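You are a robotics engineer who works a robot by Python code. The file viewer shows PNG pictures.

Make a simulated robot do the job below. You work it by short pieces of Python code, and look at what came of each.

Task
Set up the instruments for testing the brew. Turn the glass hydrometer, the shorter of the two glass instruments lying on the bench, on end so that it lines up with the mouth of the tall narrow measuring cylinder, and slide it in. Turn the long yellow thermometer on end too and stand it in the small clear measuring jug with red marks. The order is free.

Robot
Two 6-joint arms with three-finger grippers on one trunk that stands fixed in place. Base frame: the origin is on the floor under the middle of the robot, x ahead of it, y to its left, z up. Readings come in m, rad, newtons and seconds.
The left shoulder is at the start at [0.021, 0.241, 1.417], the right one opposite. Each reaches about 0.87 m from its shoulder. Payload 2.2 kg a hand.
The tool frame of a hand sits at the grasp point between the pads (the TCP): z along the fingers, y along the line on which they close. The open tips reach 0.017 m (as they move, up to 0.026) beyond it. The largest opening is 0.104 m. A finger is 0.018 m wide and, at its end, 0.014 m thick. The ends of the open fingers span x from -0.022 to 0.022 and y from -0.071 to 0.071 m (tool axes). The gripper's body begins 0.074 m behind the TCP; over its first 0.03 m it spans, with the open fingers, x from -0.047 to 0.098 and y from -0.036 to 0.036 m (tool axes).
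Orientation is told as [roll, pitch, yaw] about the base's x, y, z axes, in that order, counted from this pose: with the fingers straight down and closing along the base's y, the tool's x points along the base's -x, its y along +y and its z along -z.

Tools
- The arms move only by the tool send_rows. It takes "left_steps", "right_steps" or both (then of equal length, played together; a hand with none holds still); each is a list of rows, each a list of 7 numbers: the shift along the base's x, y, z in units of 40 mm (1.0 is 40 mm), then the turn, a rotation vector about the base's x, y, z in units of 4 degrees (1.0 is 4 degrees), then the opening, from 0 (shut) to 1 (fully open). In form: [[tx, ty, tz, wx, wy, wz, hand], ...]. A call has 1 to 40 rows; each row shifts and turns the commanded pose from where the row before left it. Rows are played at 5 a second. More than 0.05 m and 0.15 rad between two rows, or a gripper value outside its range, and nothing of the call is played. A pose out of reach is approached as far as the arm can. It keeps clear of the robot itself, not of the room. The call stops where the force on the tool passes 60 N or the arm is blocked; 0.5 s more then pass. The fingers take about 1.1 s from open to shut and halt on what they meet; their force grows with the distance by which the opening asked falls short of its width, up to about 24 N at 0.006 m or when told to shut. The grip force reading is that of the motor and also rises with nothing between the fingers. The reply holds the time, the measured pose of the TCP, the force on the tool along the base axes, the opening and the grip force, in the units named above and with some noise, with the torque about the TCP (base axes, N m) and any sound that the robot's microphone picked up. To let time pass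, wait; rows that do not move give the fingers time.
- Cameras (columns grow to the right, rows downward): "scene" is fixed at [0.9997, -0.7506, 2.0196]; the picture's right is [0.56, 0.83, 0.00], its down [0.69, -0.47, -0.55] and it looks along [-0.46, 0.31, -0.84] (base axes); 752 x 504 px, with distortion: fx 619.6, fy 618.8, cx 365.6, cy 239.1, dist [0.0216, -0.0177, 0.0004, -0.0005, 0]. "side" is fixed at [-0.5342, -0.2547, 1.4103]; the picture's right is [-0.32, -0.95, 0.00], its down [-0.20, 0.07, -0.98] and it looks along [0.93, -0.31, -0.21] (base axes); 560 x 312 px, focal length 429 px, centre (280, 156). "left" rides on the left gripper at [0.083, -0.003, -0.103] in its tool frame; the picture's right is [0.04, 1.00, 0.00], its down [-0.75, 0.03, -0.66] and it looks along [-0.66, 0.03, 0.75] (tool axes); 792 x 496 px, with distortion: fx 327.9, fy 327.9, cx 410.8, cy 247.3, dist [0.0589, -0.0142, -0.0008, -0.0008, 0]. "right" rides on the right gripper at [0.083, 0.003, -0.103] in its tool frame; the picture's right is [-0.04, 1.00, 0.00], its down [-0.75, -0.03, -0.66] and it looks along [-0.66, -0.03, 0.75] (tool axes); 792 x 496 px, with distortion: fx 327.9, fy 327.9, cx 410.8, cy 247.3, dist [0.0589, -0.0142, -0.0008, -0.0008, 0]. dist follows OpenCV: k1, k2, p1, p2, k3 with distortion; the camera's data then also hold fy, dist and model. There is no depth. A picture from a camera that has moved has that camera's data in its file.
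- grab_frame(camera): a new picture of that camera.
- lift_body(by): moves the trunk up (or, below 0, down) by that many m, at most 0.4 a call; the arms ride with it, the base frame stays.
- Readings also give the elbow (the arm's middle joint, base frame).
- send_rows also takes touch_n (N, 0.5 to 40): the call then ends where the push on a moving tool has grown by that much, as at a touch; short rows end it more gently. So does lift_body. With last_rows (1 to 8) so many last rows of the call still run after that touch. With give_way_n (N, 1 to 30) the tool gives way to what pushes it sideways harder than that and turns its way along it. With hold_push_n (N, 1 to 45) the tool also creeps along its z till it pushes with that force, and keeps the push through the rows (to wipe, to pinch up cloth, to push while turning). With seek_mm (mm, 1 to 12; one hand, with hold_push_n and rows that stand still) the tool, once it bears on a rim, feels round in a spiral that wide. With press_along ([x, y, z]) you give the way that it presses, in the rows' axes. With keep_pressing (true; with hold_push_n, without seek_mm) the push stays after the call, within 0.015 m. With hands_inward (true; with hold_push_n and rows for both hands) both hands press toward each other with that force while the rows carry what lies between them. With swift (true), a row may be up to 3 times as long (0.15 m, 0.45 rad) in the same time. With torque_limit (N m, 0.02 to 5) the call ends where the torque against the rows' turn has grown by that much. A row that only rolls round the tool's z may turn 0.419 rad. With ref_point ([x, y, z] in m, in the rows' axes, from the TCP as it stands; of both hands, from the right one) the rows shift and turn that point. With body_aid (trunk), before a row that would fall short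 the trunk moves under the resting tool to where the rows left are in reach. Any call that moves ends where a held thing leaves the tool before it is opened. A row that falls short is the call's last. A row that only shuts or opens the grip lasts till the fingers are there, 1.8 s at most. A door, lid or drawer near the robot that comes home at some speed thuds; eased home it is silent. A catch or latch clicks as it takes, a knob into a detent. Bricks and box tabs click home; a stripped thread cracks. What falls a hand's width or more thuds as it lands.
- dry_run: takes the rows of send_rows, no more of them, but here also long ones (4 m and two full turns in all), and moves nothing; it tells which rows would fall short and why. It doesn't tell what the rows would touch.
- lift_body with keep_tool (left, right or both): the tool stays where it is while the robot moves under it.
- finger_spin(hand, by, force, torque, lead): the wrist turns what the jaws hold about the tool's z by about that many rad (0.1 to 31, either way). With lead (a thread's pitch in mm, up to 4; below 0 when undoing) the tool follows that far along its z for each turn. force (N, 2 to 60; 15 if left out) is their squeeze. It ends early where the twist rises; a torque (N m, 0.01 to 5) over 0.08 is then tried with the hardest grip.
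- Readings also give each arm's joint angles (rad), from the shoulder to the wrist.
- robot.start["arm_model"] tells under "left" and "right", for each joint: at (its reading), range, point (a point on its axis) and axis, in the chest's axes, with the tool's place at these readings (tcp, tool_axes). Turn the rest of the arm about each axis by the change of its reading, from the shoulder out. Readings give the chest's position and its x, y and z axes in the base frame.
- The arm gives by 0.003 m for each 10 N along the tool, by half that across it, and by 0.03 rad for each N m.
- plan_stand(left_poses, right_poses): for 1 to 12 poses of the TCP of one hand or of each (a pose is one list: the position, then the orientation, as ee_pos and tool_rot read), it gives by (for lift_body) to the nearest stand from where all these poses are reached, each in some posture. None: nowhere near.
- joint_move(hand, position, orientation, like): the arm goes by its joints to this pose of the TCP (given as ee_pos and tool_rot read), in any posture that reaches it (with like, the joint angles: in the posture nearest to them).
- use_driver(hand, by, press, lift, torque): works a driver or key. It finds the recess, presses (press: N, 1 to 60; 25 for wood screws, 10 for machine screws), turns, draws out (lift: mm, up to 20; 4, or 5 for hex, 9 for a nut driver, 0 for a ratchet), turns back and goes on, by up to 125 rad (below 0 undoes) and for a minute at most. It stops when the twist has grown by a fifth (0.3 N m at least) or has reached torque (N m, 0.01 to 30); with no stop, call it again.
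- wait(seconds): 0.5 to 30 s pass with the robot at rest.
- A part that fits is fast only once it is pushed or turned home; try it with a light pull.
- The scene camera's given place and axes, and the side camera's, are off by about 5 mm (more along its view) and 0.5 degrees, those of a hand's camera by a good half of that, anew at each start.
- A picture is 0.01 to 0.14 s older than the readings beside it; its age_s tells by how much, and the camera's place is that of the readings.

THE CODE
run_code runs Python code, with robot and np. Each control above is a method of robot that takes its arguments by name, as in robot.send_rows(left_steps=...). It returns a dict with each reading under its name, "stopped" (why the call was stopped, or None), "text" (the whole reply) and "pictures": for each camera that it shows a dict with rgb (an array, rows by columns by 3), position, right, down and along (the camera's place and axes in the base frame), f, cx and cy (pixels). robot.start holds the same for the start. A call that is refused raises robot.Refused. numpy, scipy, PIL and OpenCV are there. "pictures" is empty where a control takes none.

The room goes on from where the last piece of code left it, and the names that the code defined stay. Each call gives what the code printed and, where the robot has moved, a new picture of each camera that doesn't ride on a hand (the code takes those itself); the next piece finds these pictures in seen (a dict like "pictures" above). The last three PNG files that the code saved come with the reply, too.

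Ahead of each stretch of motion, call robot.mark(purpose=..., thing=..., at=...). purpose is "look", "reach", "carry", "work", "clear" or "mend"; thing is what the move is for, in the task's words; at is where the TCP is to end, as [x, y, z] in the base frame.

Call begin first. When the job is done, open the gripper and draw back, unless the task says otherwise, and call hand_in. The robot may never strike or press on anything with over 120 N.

Request:
begin()

```text
The code runs in /workdir/runs/start0.
t: 0.0
left_ee_pos: [0.614, 0.2407, 1.121]
left_tool_rot: [0.001, 0.0, 0.0]
left_wrist_force: [0.9, 0.3, 0.1]
left_moment: [0.01, -0.02, -0.05]
left_opening: 0.1041
left_finger_force: 0.0
left_joint angles: [0.92, 0.0, 0.0, 1.073, 0.0, -1.99, 0.0]
left_elbow: [0.3126, 0.2426, 1.2293]
right_ee_pos: [0.3557, -0.3863, 1.3987]
right_tool_rot: [0.0, 0.0, 0.001]
right_wrist_force: [-0.2, -0.5, 0.5]
right_moment: [-0.01, 0.02, 0.03]
right_opening: 0.104
right_finger_force: 0.0
right_joint angles: [0.0, 2.506, 0.0, 1.986, 2.463, -1.237, 0.257]
right_elbow: [0.0503, -0.4451, 1.6912]
trunk travel left (down, up): [-0.608, 0.133]
chest position: [0.0013, -0.0002, 1.4164]
chest axes: [[1.0, 0.0002, -0.0042], [-0.0002, 1.0, 0.0001], [0.0042, -0.0001, 1.0]]
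at 0 s; pictures: scene, side
```

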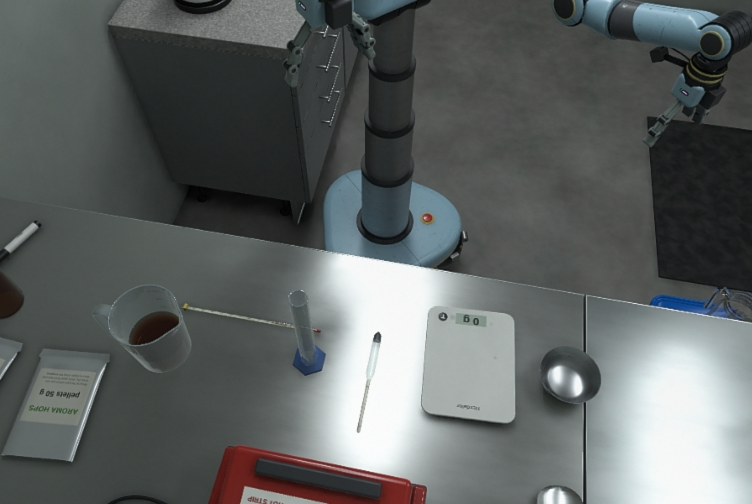

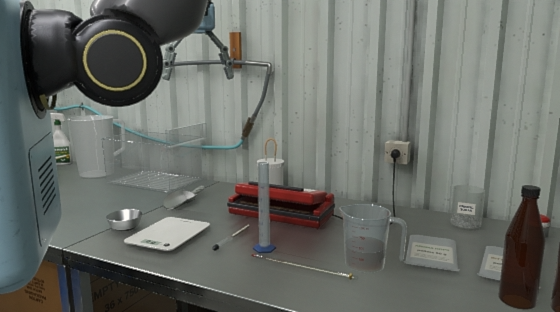

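```python
import numpy as np, cv2
from PIL import Image
print(robot.start.keys())
for k,v in robot.start.items():
    if k not in('pictures',): print(k, v)
P={}
for c in ['scene','side','left','right']:
    r=robot.grab_frame(camera=c)
    P[c]=r['pictures'][c]
    print(c,{k:v for k,v in P[c].items() if k!='rgb'})
    Image.fromarray(P[c]['rgb']).save(f'{c}0.png')
```

```text
dict_keys(['stopped', 'text', 't', 'left_ee_pos', 'left_tool_rot', 'left_wrist_force', 'left_moment', 'left_opening', 'left_finger_force', 'left_joint angles', 'left_elbow', 'right_ee_pos', 'right_tool_rot', 'right_wrist_force', 'right_moment', 'right_opening', 'right_finger_force', 'right_joint angles', 'right_elbow', 'trunk travel left (down, up)', 'chest position', 'chest axes', 'pictures', 'arm_model'])
stopped None
text t: 0.0
left_ee_pos: [0.614, 0.2407, 1.121]
left_tool_rot: [0.001, 0.0, 0.0]
left_wrist_force: [0.9, 0.3, 0.1]
left_moment: [0.01, -0.02, -0.05]
left_opening: 0.1041
left_finger_force: 0.0
left_joint angles: [0.92, 0.0, 0.0, 1.073, 0.0, -1.99, 0.0]
left_elbow: [0.3126, 0.2426, 1.2293]
right_ee_pos: [0.3557, -0.3863, 1.3987]
right_tool_rot: [0.0, 0.0, 0.001]
right_wrist_force: [-0.2, -0.5, 0.5]
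right_moment: [-0.01, 0.02, 0.03]
right_opening: 0.104
right_finger_force: 0.0
right_joint angles: [0.0, 2.506, 0.0, 1.986, 2.463, -1.237, 0.257]
right_elbow: [0.0503, -0.4451, 1.6912]
trunk travel left (down, up): [-0.608, 0.133]
chest position: [0.0013, -0.0002, 1.4164]
chest axes: [[1.0, 0.0002, -0.0042], [-0.0002, 1.0, 0.0001], [0.0042, -0.0001, 1.0]]
t 0.0
left_ee_pos [0.614, 0.2407, 1.121]
left_tool_rot [0.001, 0.0, 0.0]
left_wrist_force [0.9, 0.3, 0.1]
left_moment [0.01, -0.02, -0.05]
left_opening 0.1041
left_finger_force 0.0
left_joint angles [0.92, 0.0, 0.0, 1.073, 0.0, -1.99, 0.0]
left_elbow [0.3126, 0.2426, 1.2293]
right_ee_pos [0.3557, -0.3863, 1.3987]
right_tool_rot [0.0, 0.0, 0.001]
right_wrist_force [-0.2, -0.5, 0.5]
right_moment [-0.01, 0.02, 0.03]
right_opening 0.104
right_finger_force 0.0
right_joint angles [0.0, 2.506, 0.0, 1.986, 2.463, -1.237, 0.257]
right_elbow [0.0503, -0.4451, 1.6912]
trunk travel left (down, up) [-0.608, 0.133]
chest position [0.0013, -0.0002, 1.4164]
chest axes [[1.0, 0.0002, -0.0042], [-0.0002, 1.0, 0.0001], [0.0042, -0.0001, 1.0]]
arm_model {'left': {'at': [0.92049, 0.00017, 0.0, 1.07338, 0.00017, -1.98985, 0.0], 'range': [[-1.15192, 2.96706], [-0.40143, 2.56563], [0.0, 0.0], [0.03491, 2.51327], [-2.86234, 2.86234], [-2.00713, 2.00713], [-3.00197, 3.00197]], 'point': [[0.0195, 0.1703, 0.0002], [0.0195, 0.2413, 0.0002], [0.1014, 0.2413, -0.0621], [0.3111, 0.2413, -0.1832], [0.416, 0.2413, -0.1693], [0.6124, 0.2414, -0.0808], [0.6127, 0.2413, -0.1358]], 'axis': [[0.0, -1.0, 0.0001], [0.6051, 0.0001, 0.7962], [0.0, 0.0, 0.0], [0.0001, -1.0, 0.0], [-0.9117, -0.0001, -0.4109], [0.0, -1.0, 0.0001], [-0.0043, 0.0001, 1.0]], 'slides': [False, False, False, False, False, False, False], 'tcp': [0.6133, 0.2413, -0.2929], 'tool_axes': [[-1.0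, -0.0001, -0.0043], [-0.0001, 1.0, -0.0001], [0.0043, -0.0001, -1.0]]}, 'right': {'at': [0.00052, 2.50559, 0.0, 1.98531, 2.46196, -1.23744, 0.25569], 'range': [[-1.15192, 2.96706], [-0.40143, 2.56563], [0.0, 0.0], [0.03491, 2.51327], [-2.86234, 2.86234], [-2.00713, 2.00713], [-3.00197, 3.00197]], 'point': [[0.0195, -0.1701, 0.0003], [0.0195, -0.2411, 0.0003], [0.0194, -0.3022, 0.0831], [0.0496, -0.4449, 0.2764], [0.1547, -0.4372, 0.2661], [0.3519, -0.3856, 0.1965], [0.3522, -0.3857, 0.1415]], 'axis': [[0.0, -1.0, 0.0001], [-1.0, 0.0, -0.0009], [0.0, 0.0, 0.0], [-0.0006, 0.8046, 0.5939], [0.9156, 0.2392, -0.3232], [0.2532, -0.9674, 0.0012], [0.0044, -0.0001, -1.0]], 'slides': [False, False, False, False, False, False, False], 'tcp': [0.3528, -0.3857, -0.0157], 'tool_axes': [[-1.0, -0.0002, -0.0044], [-0.0002, 1.0, -0.0001], [0.0044, -0.0001, -1.0]]}}
scene {'position': array([ 0.9997, -0.7506,  2.0196]), 'right': array([0.559 , 0.8292, 0.    ]), 'down': array([ 0.693 , -0.4671, -0.5491]), 'along': array([-0.4553,  0.3069, -0.8357]), 'f': 619.6, 'cx': 365.6, 'cy': 239.1, 'fy': 618.8, 'dist': array([ 0.0216, -0.0177,  0.0004, -0.0005,  0.    ]), 'model': 'radial', 'age_s': 0.025}
side {'position': array([-0.5342, -0.2547,  1.4103]), 'right': array([-0.3208, -0.9471,  0.    ]), 'down': array([-0.1972,  0.0668, -0.9781]), 'along': array([ 0.9264, -0.3138, -0.2083]), 'f': 428.6, 'cx': 280.0, 'cy': 156.0, 'age_s': 0.045}
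left {'position': array([0.5315, 0.2364, 1.2226]), 'right': array([-4.100e-02,  9.992e-01,  4.000e-04]), 'down': array([0.7544, 0.0307, 0.6558]), 'along': array([ 0.6551,  0.0272, -0.755 ]), 'f': 327.9, 'cx': 410.8, 'cy': 247.3, 'fy': 327.9, 'dist': array([ 0.0589, -0.0142, -0.0008, -0.0008,  0.    ]), 'model': 'radial', 'age_s': 0.025}
right {'position': array([ 0.272 , -0.3826,  1.5026]), 'right': array([ 4.000e-02,  9.992e-01, -6.000e-04]), 'down': array([ 0.7537, -0.0298,  0.6565]), 'along': array([ 0.656 , -0.0267, -0.7543]), 'f': 327.9, 'cx': 410.8, 'cy': 247.3, 'fy': 327.9, 'dist': array([ 0.0589, -0.0142, -0.0008, -0.0008,  0.    ]), 'model': 'radial', 'age_s': 0.028}
at 0 s; pictures: side0.png, left0.png, right0.png
```

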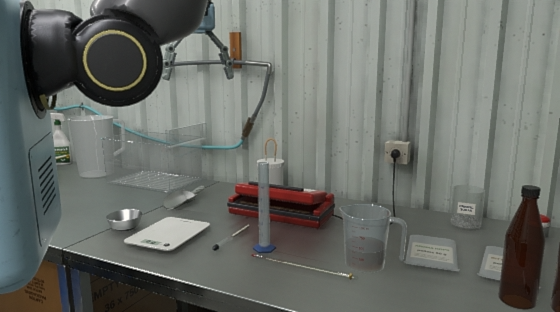

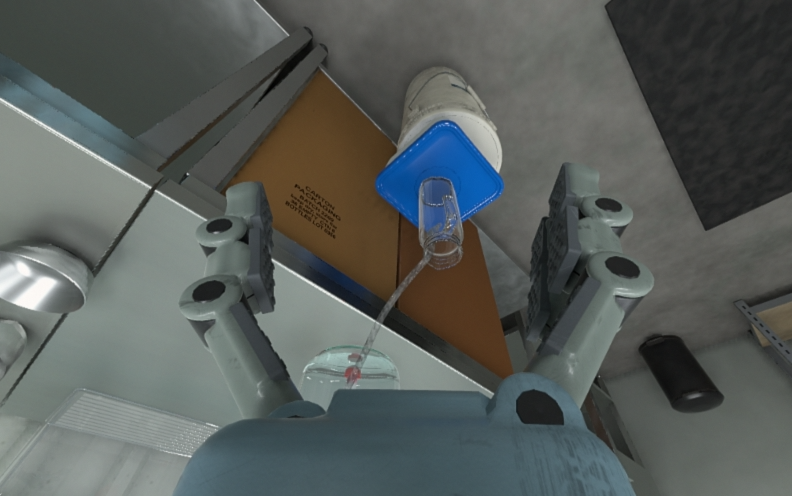

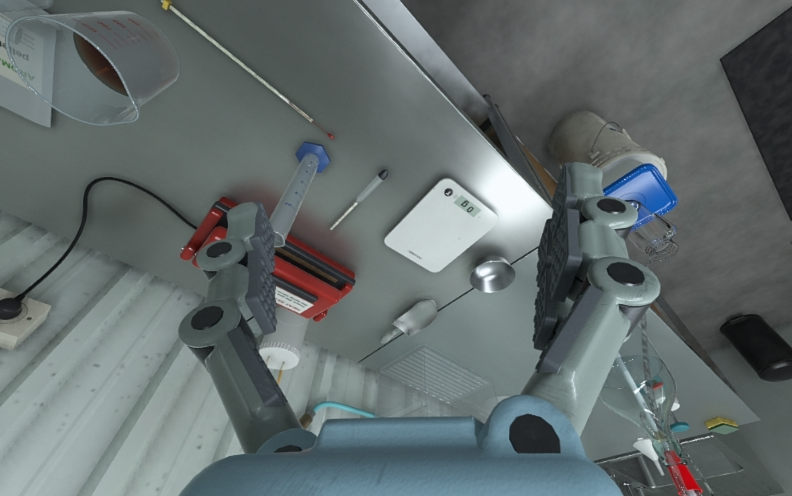

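```python
def crop(p,box,s,name,grid=True):
    rgb=p['rgb'] if isinstance(p,dict) else p
    x0,y0,x1,y1=box
    im=cv2.resize(rgb[y0:y1,x0:x1],None,fx=s,fy=s,interpolation=cv2.INTER_CUBIC)
    im=np.ascontiguousarray(im)
    if grid:
        st=10 if s>=5 else 20
        for x in range((x0//st+1)*st,x1,st):
            X=int((x-x0+0.5)*s); cv2.line(im,(X,0),(X,8),(255,255,0),1); cv2.putText(im,str(x),(X-12,20),cv2.FONT_HERSHEY_SIMPLEX,0.35,(255,255,0),1)
        for y in range((y0//st+1)*st,y1,st):
            Y=int((y-y0+0.5)*s); cv2.line(im,(0,Y),(8,Y),(255,255,0),1); cv2.putText(im,str(y),(10,Y+4),cv2.FONT_HERSHEY_SIMPLEX,0.35,(255,255,0),1)
    Image.fromarray(im).save(name)
crop(P['scene'],(270,275,410,445),6,'a.png')
crop(P['side'],(200,150,420,290),5,'b.png')
crop(P['right'],(250,110,410,260),6,'c.png')
```

```text
at 0 s; pictures: a.png, b.png, c.png
```

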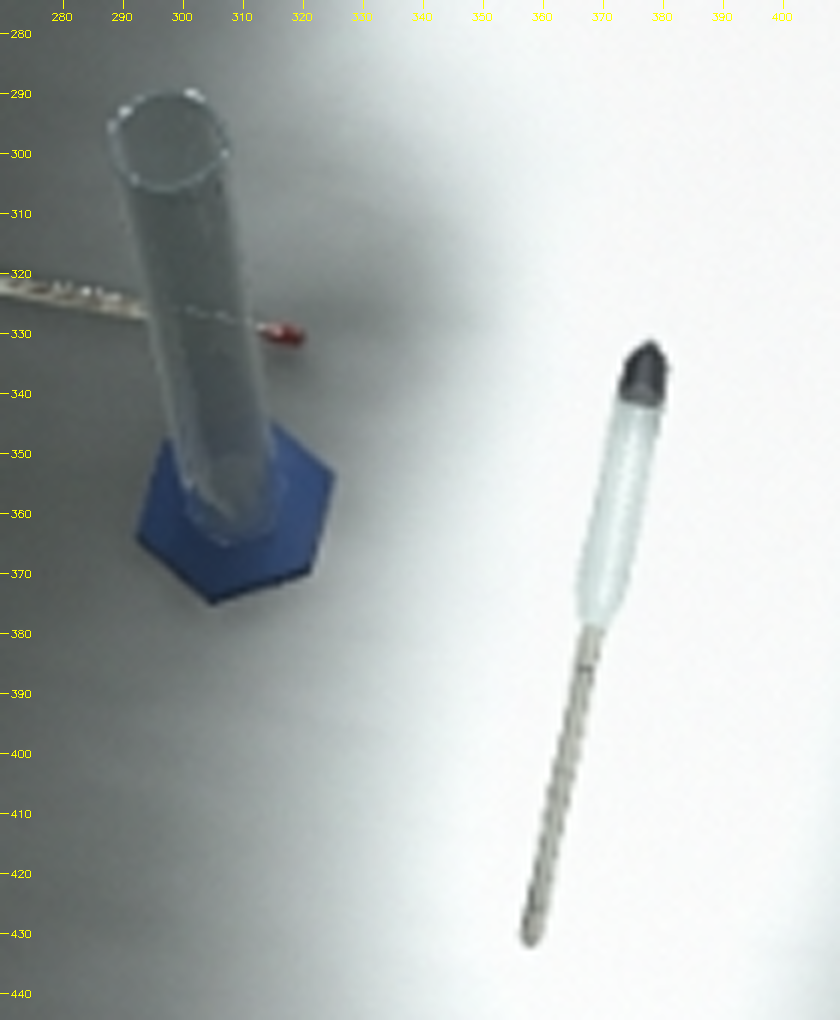

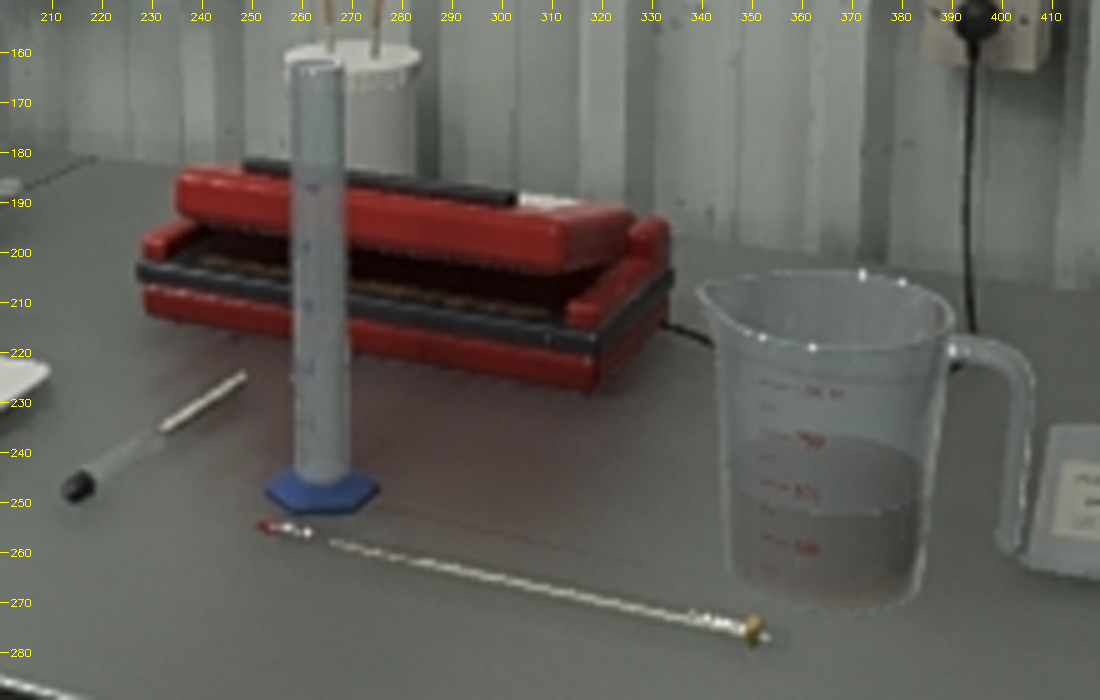

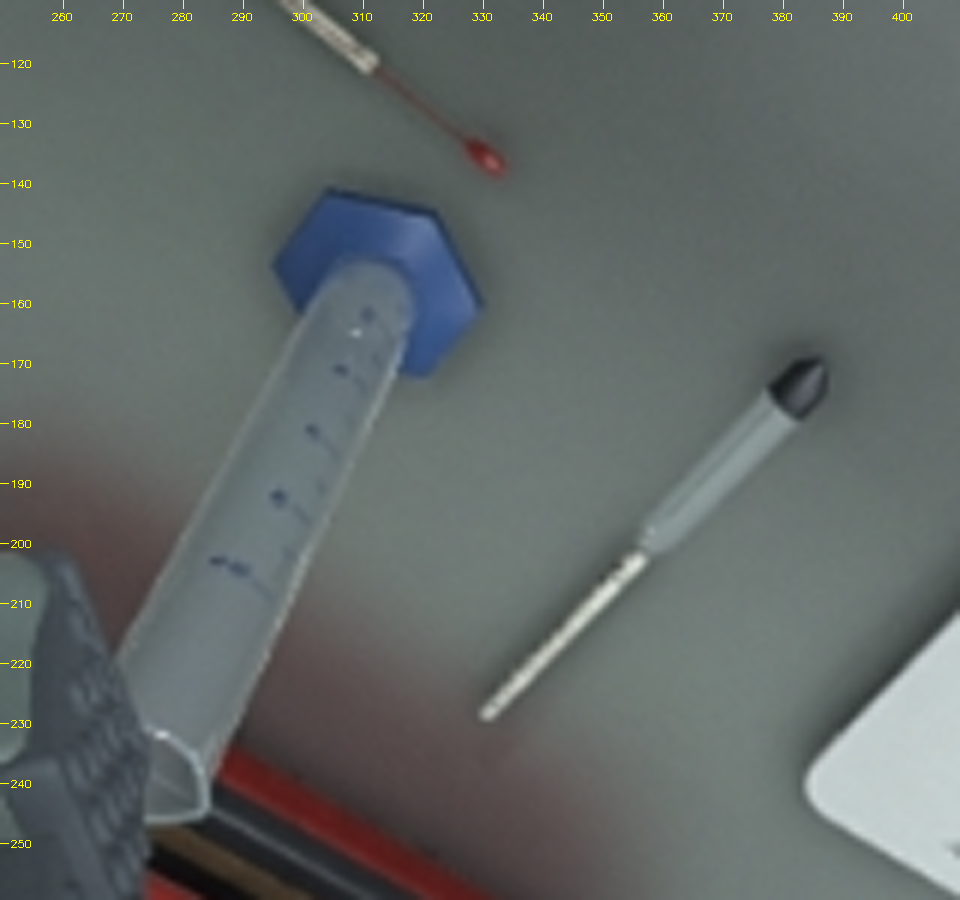

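```python
crop(P['scene'],(85,270,245,385),6,'a.png')
crop(P['right'],(0,0,220,140),5,'c.png')
crop(P['scene'],(0,150,752,504),1.6,'b.png',False)
```

```text
at 0 s; pictures: a.png, c.png, b.png
```

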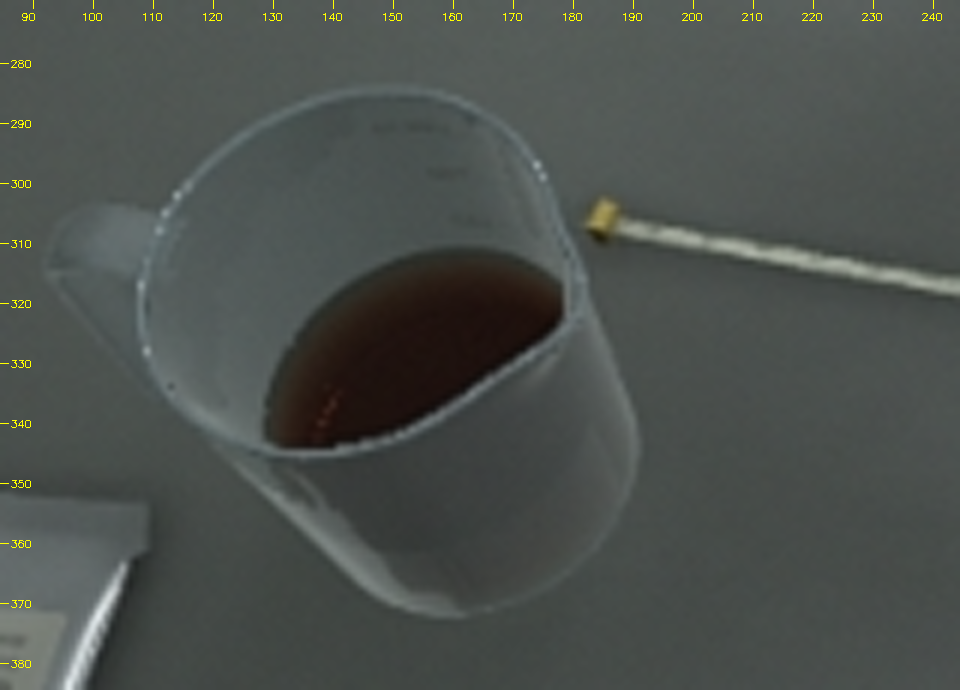

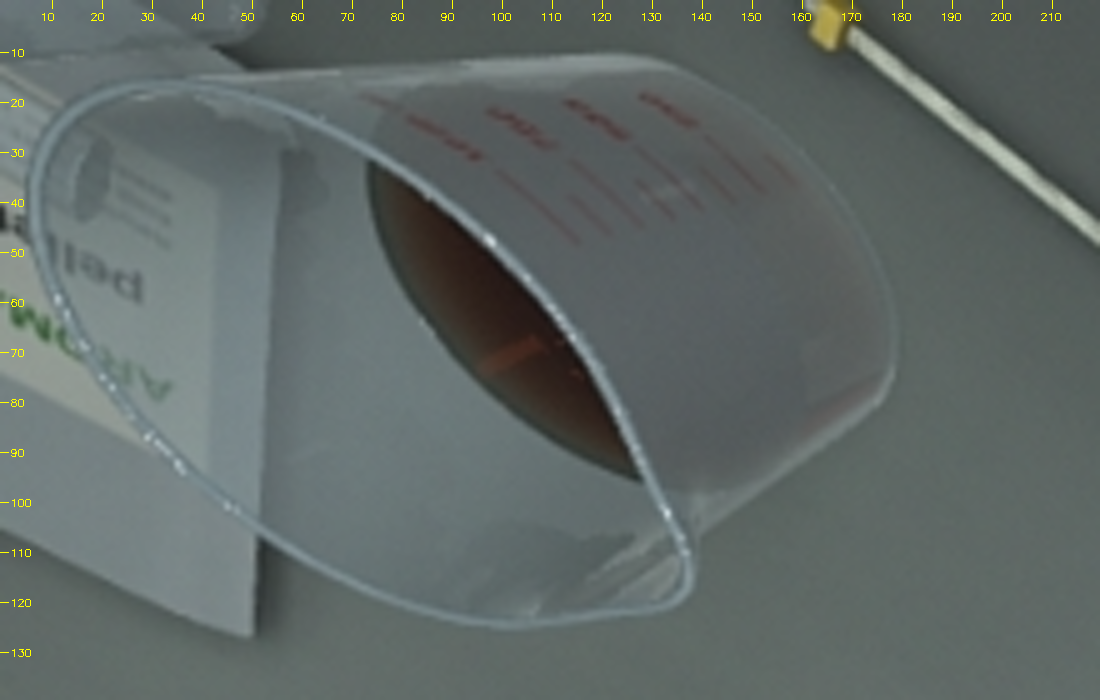

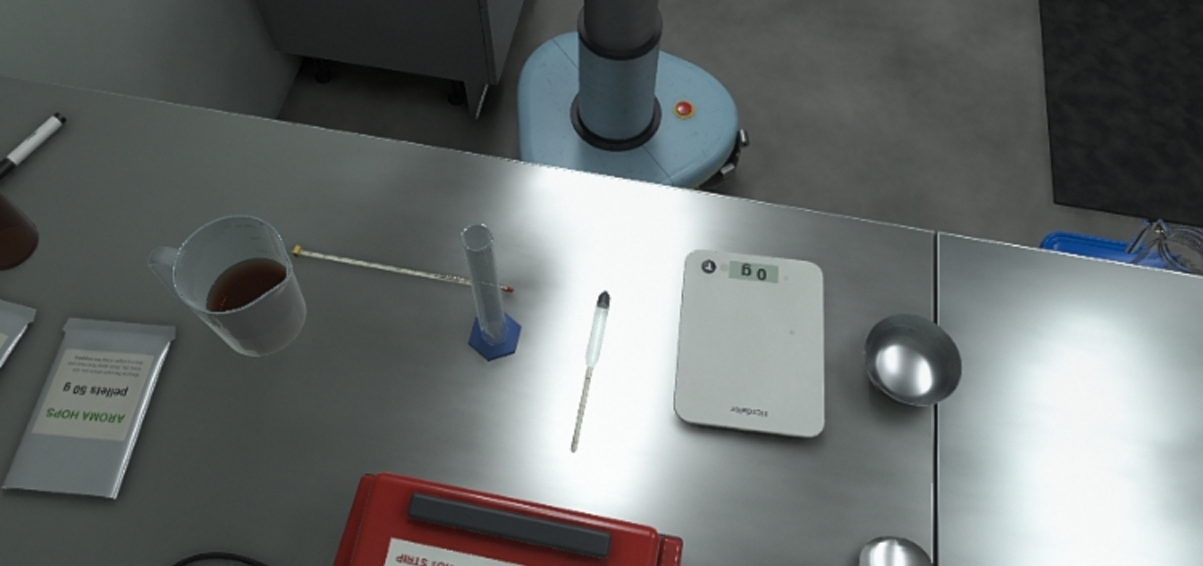

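```python
np.set_printoptions(precision=4,suppress=True)
def KD(p):
    K=np.array([[p['f'],0,p['cx']],[0,p.get('fy',p['f']),p['cy']],[0,0,1.]])
    d=np.array(p.get('dist',np.zeros(5)),float)
    return K,d
def RC(p): return np.array([p['right'],p['down'],p['along']],float)
def ray(p,uv):
    K,d=KD(p)
    n=cv2.undistortPointsIter(np.array([[uv]],float),K,d,None,None,(cv2.TERM_CRITERIA_COUNT|cv2.TERM_CRITERIA_EPS,50,1e-9))[0,0]
    v=RC(p).T@np.array([n[0],n[1],1.]); return np.array(p['position'],float),v/np.linalg.norm(v)
def proj(p,X):
    K,d=KD(p); X=np.atleast_2d(np.array(X,float))
    Xc=(X-p['position'])@RC(p).T
    return cv2.projectPoints(Xc,np.zeros(3),np.zeros(3),K,d)[0][:,0]
def tri(obs):
    A=np.zeros((3,3));b=np.zeros(3)
    for p,uv in obs:
        o,v=ray(p,uv);M=np.eye(3)-np.outer(v,v);A+=M;b+=M@o
    X=np.linalg.solve(A,b)
    return X,[np.round(proj(p,X)[0]-uv,1) for p,uv in obs]
def onz(p,uv,z):
    o,v=ray(p,uv);return o+v*(z-o[2])/v[2]
S,D,Rr=P['scene'],P['side'],P['right']
pts={
'hyd_tip':[(S,(378,331.3)),(D,(213.5,248.3)),(Rr,(386.3,169.3))],
'hyd_top':[(S,(357.7,432)),(D,(248.6,224.3)),(Rr,(330,229))],
'hyd_neck':[(S,(368.4,379)),(D,(232,235.3)),(Rr,(356.8,201.6))],
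'th_bulb':[(S,(317,330.4)),(D,(252.8,254.7)),(Rr,(330.6,135.8))],
'th_cap':[(S,(185,306)),(D,(350.4,275.6)),(Rr,(165,4.3))],
'cyl_mouth':[(S,(297.7,297.8)),(D,(263,162.7)),(Rr,(275.5,239))],
'cyl_base':[(S,(308.8,359)),(D,(264.2,247.5)),(Rr,(312.5,157))],
'spout':[(S,(180,321)),(D,(339.6,207.8)),(Rr,(136,119))],
}
W={}
for k,o in pts.items():
    X,e=tri(o);W[k]=X;print(k,X,e, tri([o[0],o[2]])[0])
print(np.linalg.norm(W['hyd_tip']-W['hyd_top']),np.linalg.norm(W['th_bulb']-W['th_cap']))
```

```text
hyd_tip [ 0.5852 -0.4414  0.9064] [array([ 0.2, -0.6]), array([1.4, 0.4]), array([1.5, 1. ])] [ 0.5847 -0.4432  0.9042]
hyd_top [ 0.7272 -0.5818  0.9092] [array([ 0.9, -0.7]), array([1.8, 0.1]), array([1.7, 0.5])] [ 0.7267 -0.5847  0.9084]
hyd_neck [ 0.6564 -0.511   0.9084] [array([ 0.8, -0.7]), array([1.7, 0.2]), array([1.4, 0.6])] [ 0.656  -0.5134  0.9072]
th_bulb [ 0.5156 -0.5379  0.9038] [array([ 0.6, -0.9]), array([2. , 0.3]), array([2.1, 1.2])] [ 0.5148 -0.5407  0.9015]
th_cap [ 0.3218 -0.7308  0.9066] [array([-0.3, -1.1]), array([ 1.7, -0.1]), array([4.3, 3. ])] [ 0.3203 -0.7335  0.9044]
cyl_mouth [ 0.5577 -0.5799  1.1491] [array([ 1.2, -0.7]), array([1.5, 0.1]), array([1.5, 0.4])] [ 0.5573 -0.582   1.1485]
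cyl_base [ 0.5569 -0.5822  0.9014] [array([ 0.4, -0.7]), array([1.8, 0.1]), array([2., 1.])] [ 0.5562 -0.5848  0.8997]
spout [ 0.4293 -0.752   1.045 ] [array([ 0.4, -0.7]), array([ 2.1, -0.7]), array([5.2, 1.1])] [ 0.4286 -0.7549  1.0458]
0.19974924349923234 0.273437647396355
at 0 s; pictures: none, as the robot has not moved
```

```python
from scipy.spatial.transform import Rotation as Ro, Slerp
from scipy.optimize import least_squares
U=np.array([1,-1,0])/2**.5; V=np.array([1,1,0])/2**.5; Z=np.array([0,0,1.])
def uv(X): X=np.array(X); return np.array([X@U,X@V,X[2]])
def xyz(u,v,z): return u*U+v*V+z*Z
for k in W: print(k,uv(W[k]))
for n,px in [('edge',(325,250)),('edge',(584,294.5)),('edge',(0,198)),('scale',(428,308)),('scale',(422,412)),('sealer',(226,448)),('sealer',(426,487)),('bottle',(3,300)),('hops',(108,353)),('hops',(40,349))]:
    print(n,uv(onz(S,px,0.905)))
# jug rim fit
rimS=[(108,319),(114,302),(130,289),(148,284),(165,288),(174,297),(113,334),(124,343),(136,345.3),(150,342.5)]
rimR=[(7,40),(12,22),(35,16.5),(64,23.5),(98,47.5),(114,67),(12,61),(30,87),(46,101),(75,118),(100,124.3)]
rimD=[(352,217),(362,219),(380,217.5),(390,211.5),(380,206),(372,204.5),(360,203.8)]
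def res(x):
    r=[]
    for p,L,w in((S,rimS,1),(Rr,rimR,1),(D,rimD,.3)):
        for q in L:
            X=onz(p,q,x[2]); r.append(w*(np.linalg.norm(X[:2]-x[:2])-x[3]))
    return r
f=least_squares(res,[.38,-.79,1.045,.06]);print('jug',f.x,uv(f.x[:3]),np.abs(f.fun).max())
for q in [(150,369.5),(161,372),(175,368),(186,358),(191,345)]:
    X=onz(S,q,.902);print(np.linalg.norm(X[:2]-f.x[:2]))
print('bottle',uv(onz(D,(520,303),0.9)))
AM=robot.start['arm_model']['right']
CH=np.array(robot.start['chest position']);CA=np.array(robot.start['chest axes']).T
q0=np.array(AM['at']);LO,HI=np.array(AM['range']).T
PT=np.array(AM['point']);AX=np.array(AM['axis'])
def fk(q,dz=0,full=False):
    R=np.eye(3);t=np.zeros(3);pts=[]
    for i in range(7):
        pts.append(R@PT[i]+t)
        if i==2: continue
        Ri=cv2.Rodrigues(AX[i]/np.linalg.norm(AX[i])*(q[i]-q0[i]))[0]
        t=t+R@(PT[i]-Ri@PT[i]);R=R@Ri
    p=CA@(R@np.array(AM['tcp'])+t)+CH+dz*Z; Rt=CA@R@np.array(AM['tool_axes']).T
    if full: return p,Rt,np.array(pts)@CA.T+CH+dz*Z
    return p,Rt
print(fk(q0,0,True))
crop(P['right'],(500,140,700,440),3,'a.png')
crop(P['scene'],(270,0,400,100),7,'b.png')
crop(P['scene'],(620,30,752,160),7,'c.png')
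```

```text
hyd_tip [0.7259 0.1016 0.9064]
hyd_top [0.9256 0.1028 0.9092]
hyd_neck [0.8255 0.1028 0.9084]
th_bulb [ 0.745  -0.0158  0.9038]
th_cap [ 0.7443 -0.2892  0.9066]
cyl_mouth [ 0.8044 -0.0157  1.1491]
cyl_base [ 0.8054 -0.0179  0.9014]
spout [ 0.8353 -0.2282  1.045 ]
edge [ 0.5626 -0.0433  0.905 ]
edge [0.5662 0.4969 0.905 ]
edge [ 0.5667 -0.7875  0.905 ]
scale [0.6574 0.1906 0.905 ]
scale [0.8684 0.2086 0.905 ]
sealer [ 0.9971 -0.1204  0.905 ]
sealer [0.9946 0.2335 0.905 ]
bottle [ 0.8019 -0.6512  0.905 ]
hops [ 0.8691 -0.3976  0.905 ]
hops [ 0.8858 -0.5285  0.905 ]
jug [ 0.3774 -0.803   1.0444  0.0593] [ 0.8347 -0.3009  1.0444] 0.004182876427944716
0.050253107991049734
0.05288318037687798
0.05410000451950596
0.05392424213495522
0.05333714744085348
bottle [ 0.798  -0.6521  0.9   ]
(array([ 0.3541, -0.3858,  1.3992]), array([[-1.    , -0.0004,  0.0002],
       [-0.0004,  1.    ,  0.    ],
       [-0.0002,  0.    , -1.    ]]), array([[ 0.0208, -0.1703,  1.4166],
       [ 0.0208, -0.2413,  1.4166],
       [ 0.0211, -0.3024,  1.4994],
       [ 0.0521, -0.4451,  1.6925],
       [ 0.1572, -0.4374,  1.6818],
       [ 0.3541, -0.3857,  1.6114],
       [ 0.3542, -0.3858,  1.5564]]))
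at 0 s; pictures: a.png, b.png, c.png
```

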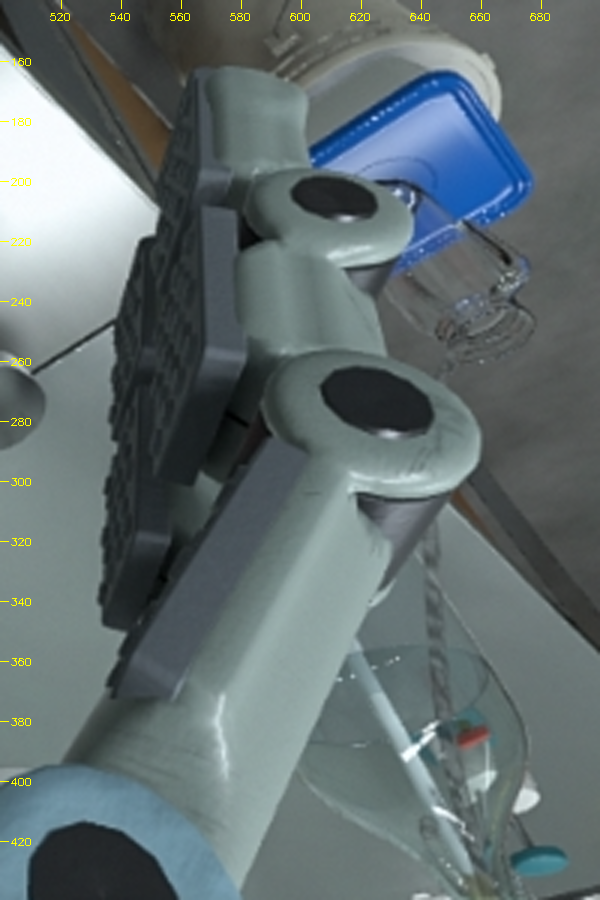

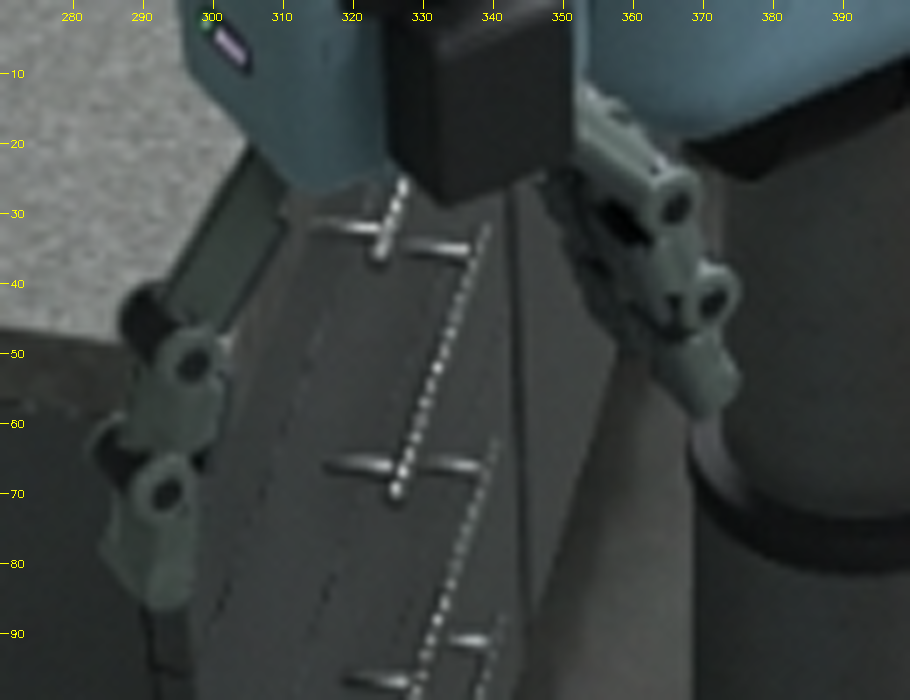

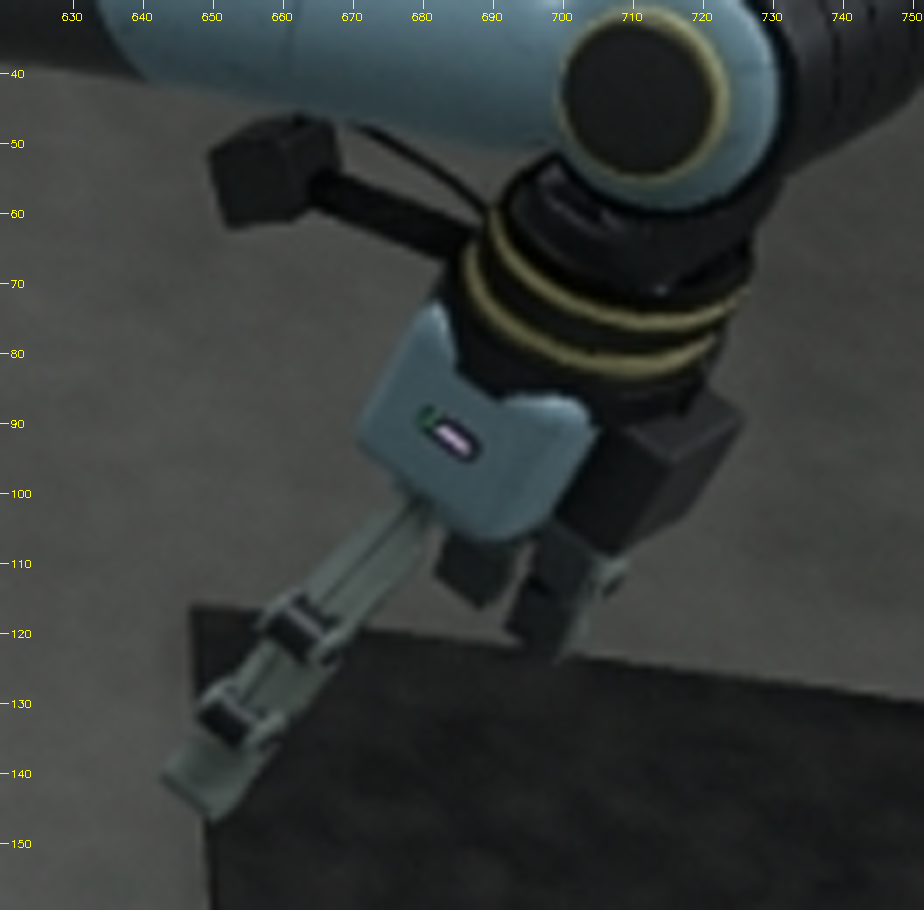

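```python
print('bottle near left hand',tri([(P['left'],(443,254)),(Rr,(660,250))]))
print('box corner',tri([(P['left'],(448,121)),(Rr,(648,164))]))
IDX=[0,1,3,4,5,6]
def ik(p,R,dz,qs):
    def r(x):
        q=np.zeros(7);q[IDX]=x
        a,B=fk(q,dz)
        return np.r_[a-p,0.3*cv2.Rodrigues(B@R.T)[0].ravel()]
    x0=np.clip(np.array(qs)[IDX],LO[IDX]+1e-4,HI[IDX]-1e-4)
    f=least_squares(r,x0,bounds=(LO[IDX],HI[IDX]),max_nfev=60)
    q=np.zeros(7);q[IDX]=f.x
    return q,np.linalg.norm(f.fun)
rng=np.random.default_rng(0)
def allik(p,R,dz,n=25):
    out=[]
    for i in range(n):
        q,e=ik(p,R,dz,LO+(HI-LO)*rng.random(7))
        if e<1e-3 and not any(np.abs(q-o).max()<.05 for o in out): out.append(q)
    return out
def Rxz(x,z):
    z=np.array(z,float);z/=np.linalg.norm(z);x=np.array(x,float);x=x-z*(x@z);x/=np.linalg.norm(x)
    return np.c_[x,np.cross(z,x),z]
R0=np.diag([-1.,1,-1])
def rpy2R(r): return Ro.from_euler('xyz',r).as_matrix()@R0
def R2rpy(R): return Ro.from_matrix(R@R0.T).as_euler('xyz')
poses={
'hyd body x=+u':(xyz(.775,.102,.927),Rxz(U,-Z)),
'hyd body x=-u':(xyz(.775,.102,.927),Rxz(-U,-Z)),
'hyd above cyl':(xyz(.787,-.017,1.36),Rxz(Z,U)),
'hyd in cyl':(xyz(.787,-.017,1.175),Rxz(Z,U)),
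'th grasp x=-v':(xyz(.745,-.22,.926),Rxz(-V,-Z)),
'th above jug':(xyz(.815,-.30,1.29),Rxz(Z,U)),
'th in jug':(xyz(.815,-.30,1.11),Rxz(Z,U)),
'th above jug -y':(xyz(.82,-.29,1.29),Rxz(Z,U-V)),
'th in jug -y':(xyz(.82,-.29,1.11),Rxz(Z,U-V)),
}
for dz in (0,-.12,-.22):
    print('dz',dz)
    for k,(p,R) in poses.items():
        for q in allik(p,R,dz,14):
            print('  ',k,np.round(q,2),'elbow',np.round(uv(fk(q,dz,True)[2][3]),2))
```

```text
bottle near left hand (array([0.945 , 0.3139, 0.7683]), [array([-0.1,  2. ]), array([-0. , -1.3])])
box corner (array([0.7757, 0.3188, 0.5635]), [array([-1.1,  3.2]), array([ 1.1, -2. ])])
dz 0
   hyd above cyl [-0.63  2.35  0.    1.97  0.21 -1.35 -0.67] elbow [ 0.48 -0.21  1.59]
   hyd above cyl [0.34 0.79 0.   1.97 2.78 1.2  0.93] elbow [ 0.43 -0.25  1.2 ]
   hyd above cyl [ 0.34  0.79  0.    1.97 -0.37 -1.2  -2.21] elbow [ 0.43 -0.25  1.2 ]
   hyd in cyl [0.1  0.57 0.   1.71 2.33 0.88 1.29] elbow [ 0.36 -0.25  1.13]
   hyd in cyl [ 0.1   0.57  0.    1.71 -0.81 -0.88 -1.85] elbow [ 0.36 -0.25  1.13]
   th grasp x=-v [ 0.33  0.87  0.    0.83 -2.32  1.39  1.81] elbow [ 0.44 -0.27  1.22]
   th grasp x=-v [ 0.33  0.87  0.    0.83  0.82 -1.39 -1.33] elbow [ 0.44 -0.27  1.22]
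   th in jug [-0.65  1.26  0.    1.43  2.21  0.89  2.53] elbow [ 0.39 -0.41  1.32]
   th in jug [-0.65  1.26  0.    1.43 -0.93 -0.89 -0.61] elbow [ 0.39 -0.41  1.32]
   th above jug -y [ 0.05  1.17  0.    1.61 -0.4  -1.61 -1.63] elbow [ 0.43 -0.35  1.28]
   th above jug -y [-0.73  1.97  0.    1.61 -2.74  1.61  2.32] elbow [ 0.49 -0.3   1.5 ]
   th above jug -y [0.05 1.17 0.   1.61 2.74 1.61 1.51] elbow [ 0.43 -0.35  1.28]
   th above jug -y [-0.73  1.97  0.    1.61  0.4  -1.61 -0.82] elbow [ 0.49 -0.3   1.5 ]
   th in jug -y [ 0.11  0.77  0.    1.23 -0.83 -1.34 -1.43] elbow [ 0.39 -0.28  1.17]
   th in jug -y [0.11 0.77 0.   1.23 2.31 1.34 1.71] elbow [ 0.39 -0.28  1.17]
dz -0.12
   hyd body x=-u [ 1.2   0.36  0.    0.23  0.13 -1.45  0.43] elbow [ 0.49 -0.02  1.21]
   hyd above cyl [-0.32  2.36  0.    1.96 -2.76  1.19  2.2 ] elbow [ 0.43 -0.25  1.52]
   hyd above cyl [-0.31  2.36  0.    1.96  0.38 -1.19 -0.94] elbow [ 0.43 -0.25  1.52]
   hyd in cyl [ 0.22  0.73  0.    1.91 -0.5  -1.1  -2.09] elbow [ 0.41 -0.26  1.05]
   hyd in cyl [0.22 0.73 0.   1.91 2.64 1.1  1.05] elbow [ 0.41 -0.26  1.05]
   hyd in cyl [-0.84  2.41  0.    1.91  0.18 -1.42 -0.49] elbow [ 0.5  -0.17  1.44]
   th grasp x=-v [-1.06  2.05  0.    1.16  2.48 -0.78 -1.31] elbow [ 0.51 -0.26  1.35]
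   th grasp x=-v [ 0.22  1.09  0.    1.16  1.05 -1.59 -1.15] elbow [ 0.45 -0.33  1.15]
   th grasp x=-v [-1.06  2.05  0.    1.16 -0.66  0.78  1.83] elbow [ 0.51 -0.26  1.35]
   th grasp x=-v [ 0.22  1.09  0.    1.16 -2.09  1.59  2.  ] elbow [ 0.45 -0.33  1.15]
   th above jug -y [ 0.16  1.39  0.    1.69 -0.18 -1.68 -1.75] elbow [ 0.45 -0.37  1.24]
   th in jug -y [0.05 1.02 0.   1.52 2.59 1.53 1.55] elbow [ 0.42 -0.34  1.12]
   th in jug -y [ 0.05  1.02  0.    1.53 -0.55 -1.53 -1.59] elbow [ 0.42 -0.34  1.12]
   th in jug -y [-1.01  2.12  0.    1.53  0.55 -1.53 -0.58] elbow [ 0.51 -0.24  1.37]
   th in jug -y [-1.01  2.12  0.    1.52 -2.59  1.53  2.56] elbow [ 0.51 -0.24  1.37]
dz -0.22
   hyd body x=+u [ 1.15  0.39  0.    0.64  0.16 -1.81 -2.68] elbow [ 0.49 -0.03  1.09]
   hyd body x=-u [ 1.15  0.39  0.    0.63  0.16 -1.81  0.46] elbow [ 0.49 -0.03  1.09]
   hyd above cyl [ 0.99  0.68  0.    1.86 -0.19 -1.45 -2.76] elbow [ 0.51 -0.14  1.07]
   hyd above cyl [-0.16  2.46  0.    1.86  0.6  -1.02 -1.12] elbow [ 0.39 -0.26  1.46]
   hyd in cyl [0.42 0.81 0.   1.98 2.84 1.25 0.86] elbow [ 0.45 -0.24  0.99]
   hyd in cyl [ 0.42  0.81  0.    1.98 -0.3  -1.25 -2.28] elbow [ 0.45 -0.24  0.99]
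   hyd in cyl [-0.53  2.34  0.    1.98  0.24 -1.31 -0.76] elbow [ 0.46 -0.23  1.39]
   th grasp x=-v [ 0.26  1.26  0.    1.28  1.2  -1.72 -1.07] elbow [ 0.46 -0.35  1.1 ]
   th grasp x=-v [ 0.26  1.26  0.    1.28 -1.94  1.72  2.07] elbow [ 0.46 -0.35  1.1 ]
   th grasp x=-v [-0.58  1.89  0.    1.28 -1.1   1.1   2.04] elbow [ 0.48 -0.33  1.27]
   th grasp x=-v [-0.58  1.89  0.    1.28  2.04 -1.1  -1.1 ] elbow [ 0.48 -0.33  1.27]
   th above jug -y [-0.05  1.9   0.    1.65 -2.82  1.64  1.65] elbow [ 0.44 -0.36  1.3 ]
   th above jug -y [ 0.57  1.25  0.    1.65 -0.33 -1.64 -2.16] elbow [ 0.48 -0.33  1.12]
   th above jug -y [-0.05  1.9   0.    1.65  0.33 -1.64 -1.5 ] elbow [ 0.44 -0.36  1.3 ]
   th in jug -y [0.06 1.26 0.   1.65 2.83 1.65 1.49] elbow [ 0.44 -0.36  1.09]
   th in jug -y [-0.53  1.88  0.    1.65  0.31 -1.65 -1.01] elbow [ 0.47 -0.33  1.27]
   th in jug -y [ 0.06  1.26  0.    1.65 -0.31 -1.65 -1.65] elbow [ 0.44 -0.36  1.09]
   th in jug -y [-0.53  1.88  0.    1.65 -2.83  1.65  2.13] elbow [ 0.47 -0.33  1.27]
at 0 s; pictures: none, as the robot has not moved
```

```python
def rot(ax,deg): return Ro.from_rotvec(np.array(ax,float)/np.linalg.norm(ax)*np.radians(deg)).as_matrix()
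def box(x,y,z,n=4): return np.array([[a,b,c] for a in np.linspace(*x,n) for b in np.linspace(*y,n) for c in np.linspace(*z,n)])
def handpts(op):
    h=op/2
    ring=np.array([[.045*np.cos(a),.045*np.sin(a),z] for a in np.linspace(0,6.28,16) for z in np.linspace(-.26,-.115,7)])
    return np.r_[box((-.022,.022),(-h-.016,h+.016),(0,.026)),box((-.024,.024),(-h-.027,h+.027),(-.074,0)),box((-.028,.028),(-.036,.036),(-.12,-.074)),
                 box((.068,.1),(-.012,.018),(-.13,-.088),3),box((-.06,-.028),(-.025,.025),(-.14,-.085),3),ring]
JUG=np.array([.3774,-.803]);CYL=np.array([.5572,-.5815])
def cyld(X,c,r,top):
    dr=np.linalg.norm(X[:,:2]-c,axis=1)-r;dz=X[:,2]-top
    return np.where((dr>0)&(dz>0),np.hypot(dr,dz),np.maximum(dr,dz)).min()
def clear(p,R,op,q=None,dz=0):
    X=handpts(op)@R.T+p
    out=dict(jug=cyld(X,JUG,.061,1.046),cyl=cyld(X,CYL,.016,1.15),bot=cyld(X,xyz(.8,-.67,0)[:2],.045,1.2),bench=X[:,2].min()-.9)
    if q is not None:
        J=fk(q,dz,True)[2];A=np.array([J[3]+(J[5]-J[3])*t for t in np.linspace(0,1,15)])
        out['arm']=min(cyld(A,JUG,.075,1.046),cyld(A,CYL,.016,1.15))-.055
    return {k:round(float(v),3) for k,v in out.items()}
Rth=rot(V,3)@Rxz(-V,-Z)
if (Rth[:,2]@U)<0: Rth=rot(V,-3)@Rxz(-V,-Z)
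print(uv(Rth[:,2]),R2rpy(Rth))
pg=xyz(.744,-.218,.926)
ppre=pg-Rth[:,2]*.15+Z*.15
qa,e=ik(ppre,Rth,0,[.3,1.2,0,1.3,1.15,-1.7,-1.1]);print(ppre,qa,e)
for t in np.linspace(0,1,11):
    q=q0+(qa-q0)*t;p,R,J=fk(q,0,True);print(np.round(uv(p),3),np.round(R[:,2],2),np.round(J[3],2),clear(p,R,.104,q,0))
print(robot.plan_stand(right_poses=[list(map(float,np.r_[p,R2rpy(R)])) for k,(p,R) in poses.items() if k not in('th above jug','th in jug','hyd body x=-u')])['text'])
```

```text
[ 0.0523  0.     -0.9986] [-0.0524  0.      0.7854]
[ 0.3664 -0.6747  1.2258] [ 0.1301  1.52    0.      1.4031  1.4693 -1.6441 -0.9567] 5.27317661830023e-14
[ 0.523 -0.022  1.399] [ 0.  0. -1.] [ 0.05 -0.45  1.69] {'jug': 0.436, 'cyl': 0.303, 'bot': 0.61, 'bench': 0.473, 'arm': 0.478}
[ 0.554 -0.036  1.402] [ 0.04 -0.   -1.  ] [ 0.05 -0.47  1.67] {'jug': 0.417, 'cyl': 0.286, 'bot': 0.59, 'bench': 0.474, 'arm': 0.469}
[ 0.584 -0.053  1.401] [ 0.08 -0.01 -1.  ] [ 0.05 -0.5   1.65] {'jug': 0.396, 'cyl': 0.27, 'bot': 0.57, 'bench': 0.471, 'arm': 0.458}
[ 0.613 -0.071  1.395] [ 0.11 -0.02 -0.99] [ 0.04 -0.52  1.62] {'jug': 0.374, 'cyl': 0.255, 'bot': 0.548, 'bench': 0.464, 'arm': 0.446}
[ 0.64  -0.092  1.386] [ 0.13 -0.03 -0.99] [ 0.04 -0.54  1.59] {'jug': 0.352, 'cyl': 0.241, 'bot': 0.524, 'bench': 0.452, 'arm': 0.431}
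[ 0.665 -0.114  1.371] [ 0.14 -0.04 -0.99] [ 0.04 -0.55  1.56] {'jug': 0.327, 'cyl': 0.227, 'bot': 0.499, 'bench': 0.436, 'arm': 0.414}
[ 0.688 -0.136  1.351] [ 0.14 -0.04 -0.99] [ 0.04 -0.56  1.53] {'jug': 0.299, 'cyl': 0.213, 'bot': 0.465, 'bench': 0.416, 'arm': 0.394}
[ 0.707 -0.159  1.327] [ 0.13 -0.05 -0.99] [ 0.04 -0.57  1.5 ] {'jug': 0.269, 'cyl': 0.199, 'bot': 0.429, 'bench': 0.391, 'arm': 0.373}
[ 0.721 -0.18   1.297] [ 0.11 -0.05 -0.99] [ 0.05 -0.58  1.47] {'jug': 0.235, 'cyl': 0.186, 'bot': 0.394, 'bench': 0.363, 'arm': 0.349}
[ 0.731 -0.2    1.263] [ 0.08 -0.05 -1.  ] [ 0.05 -0.58  1.44] {'jug': 0.198, 'cyl': 0.176, 'bot': 0.361, 'bench': 0.331, 'arm': 0.323}
[ 0.736 -0.218  1.226] [ 0.04 -0.04 -1.  ] [ 0.05 -0.58  1.4 ] {'jug': 0.158, 'cyl': 0.171, 'bot': 0.332, 'bench': 0.296, 'arm': 0.295}
solution.py:74: UserWarning: Gimbal lock detected. Setting third angle to zero since it is not possible to uniquely determine all angles.
by: None
at 0 s; pictures: scene, side
```

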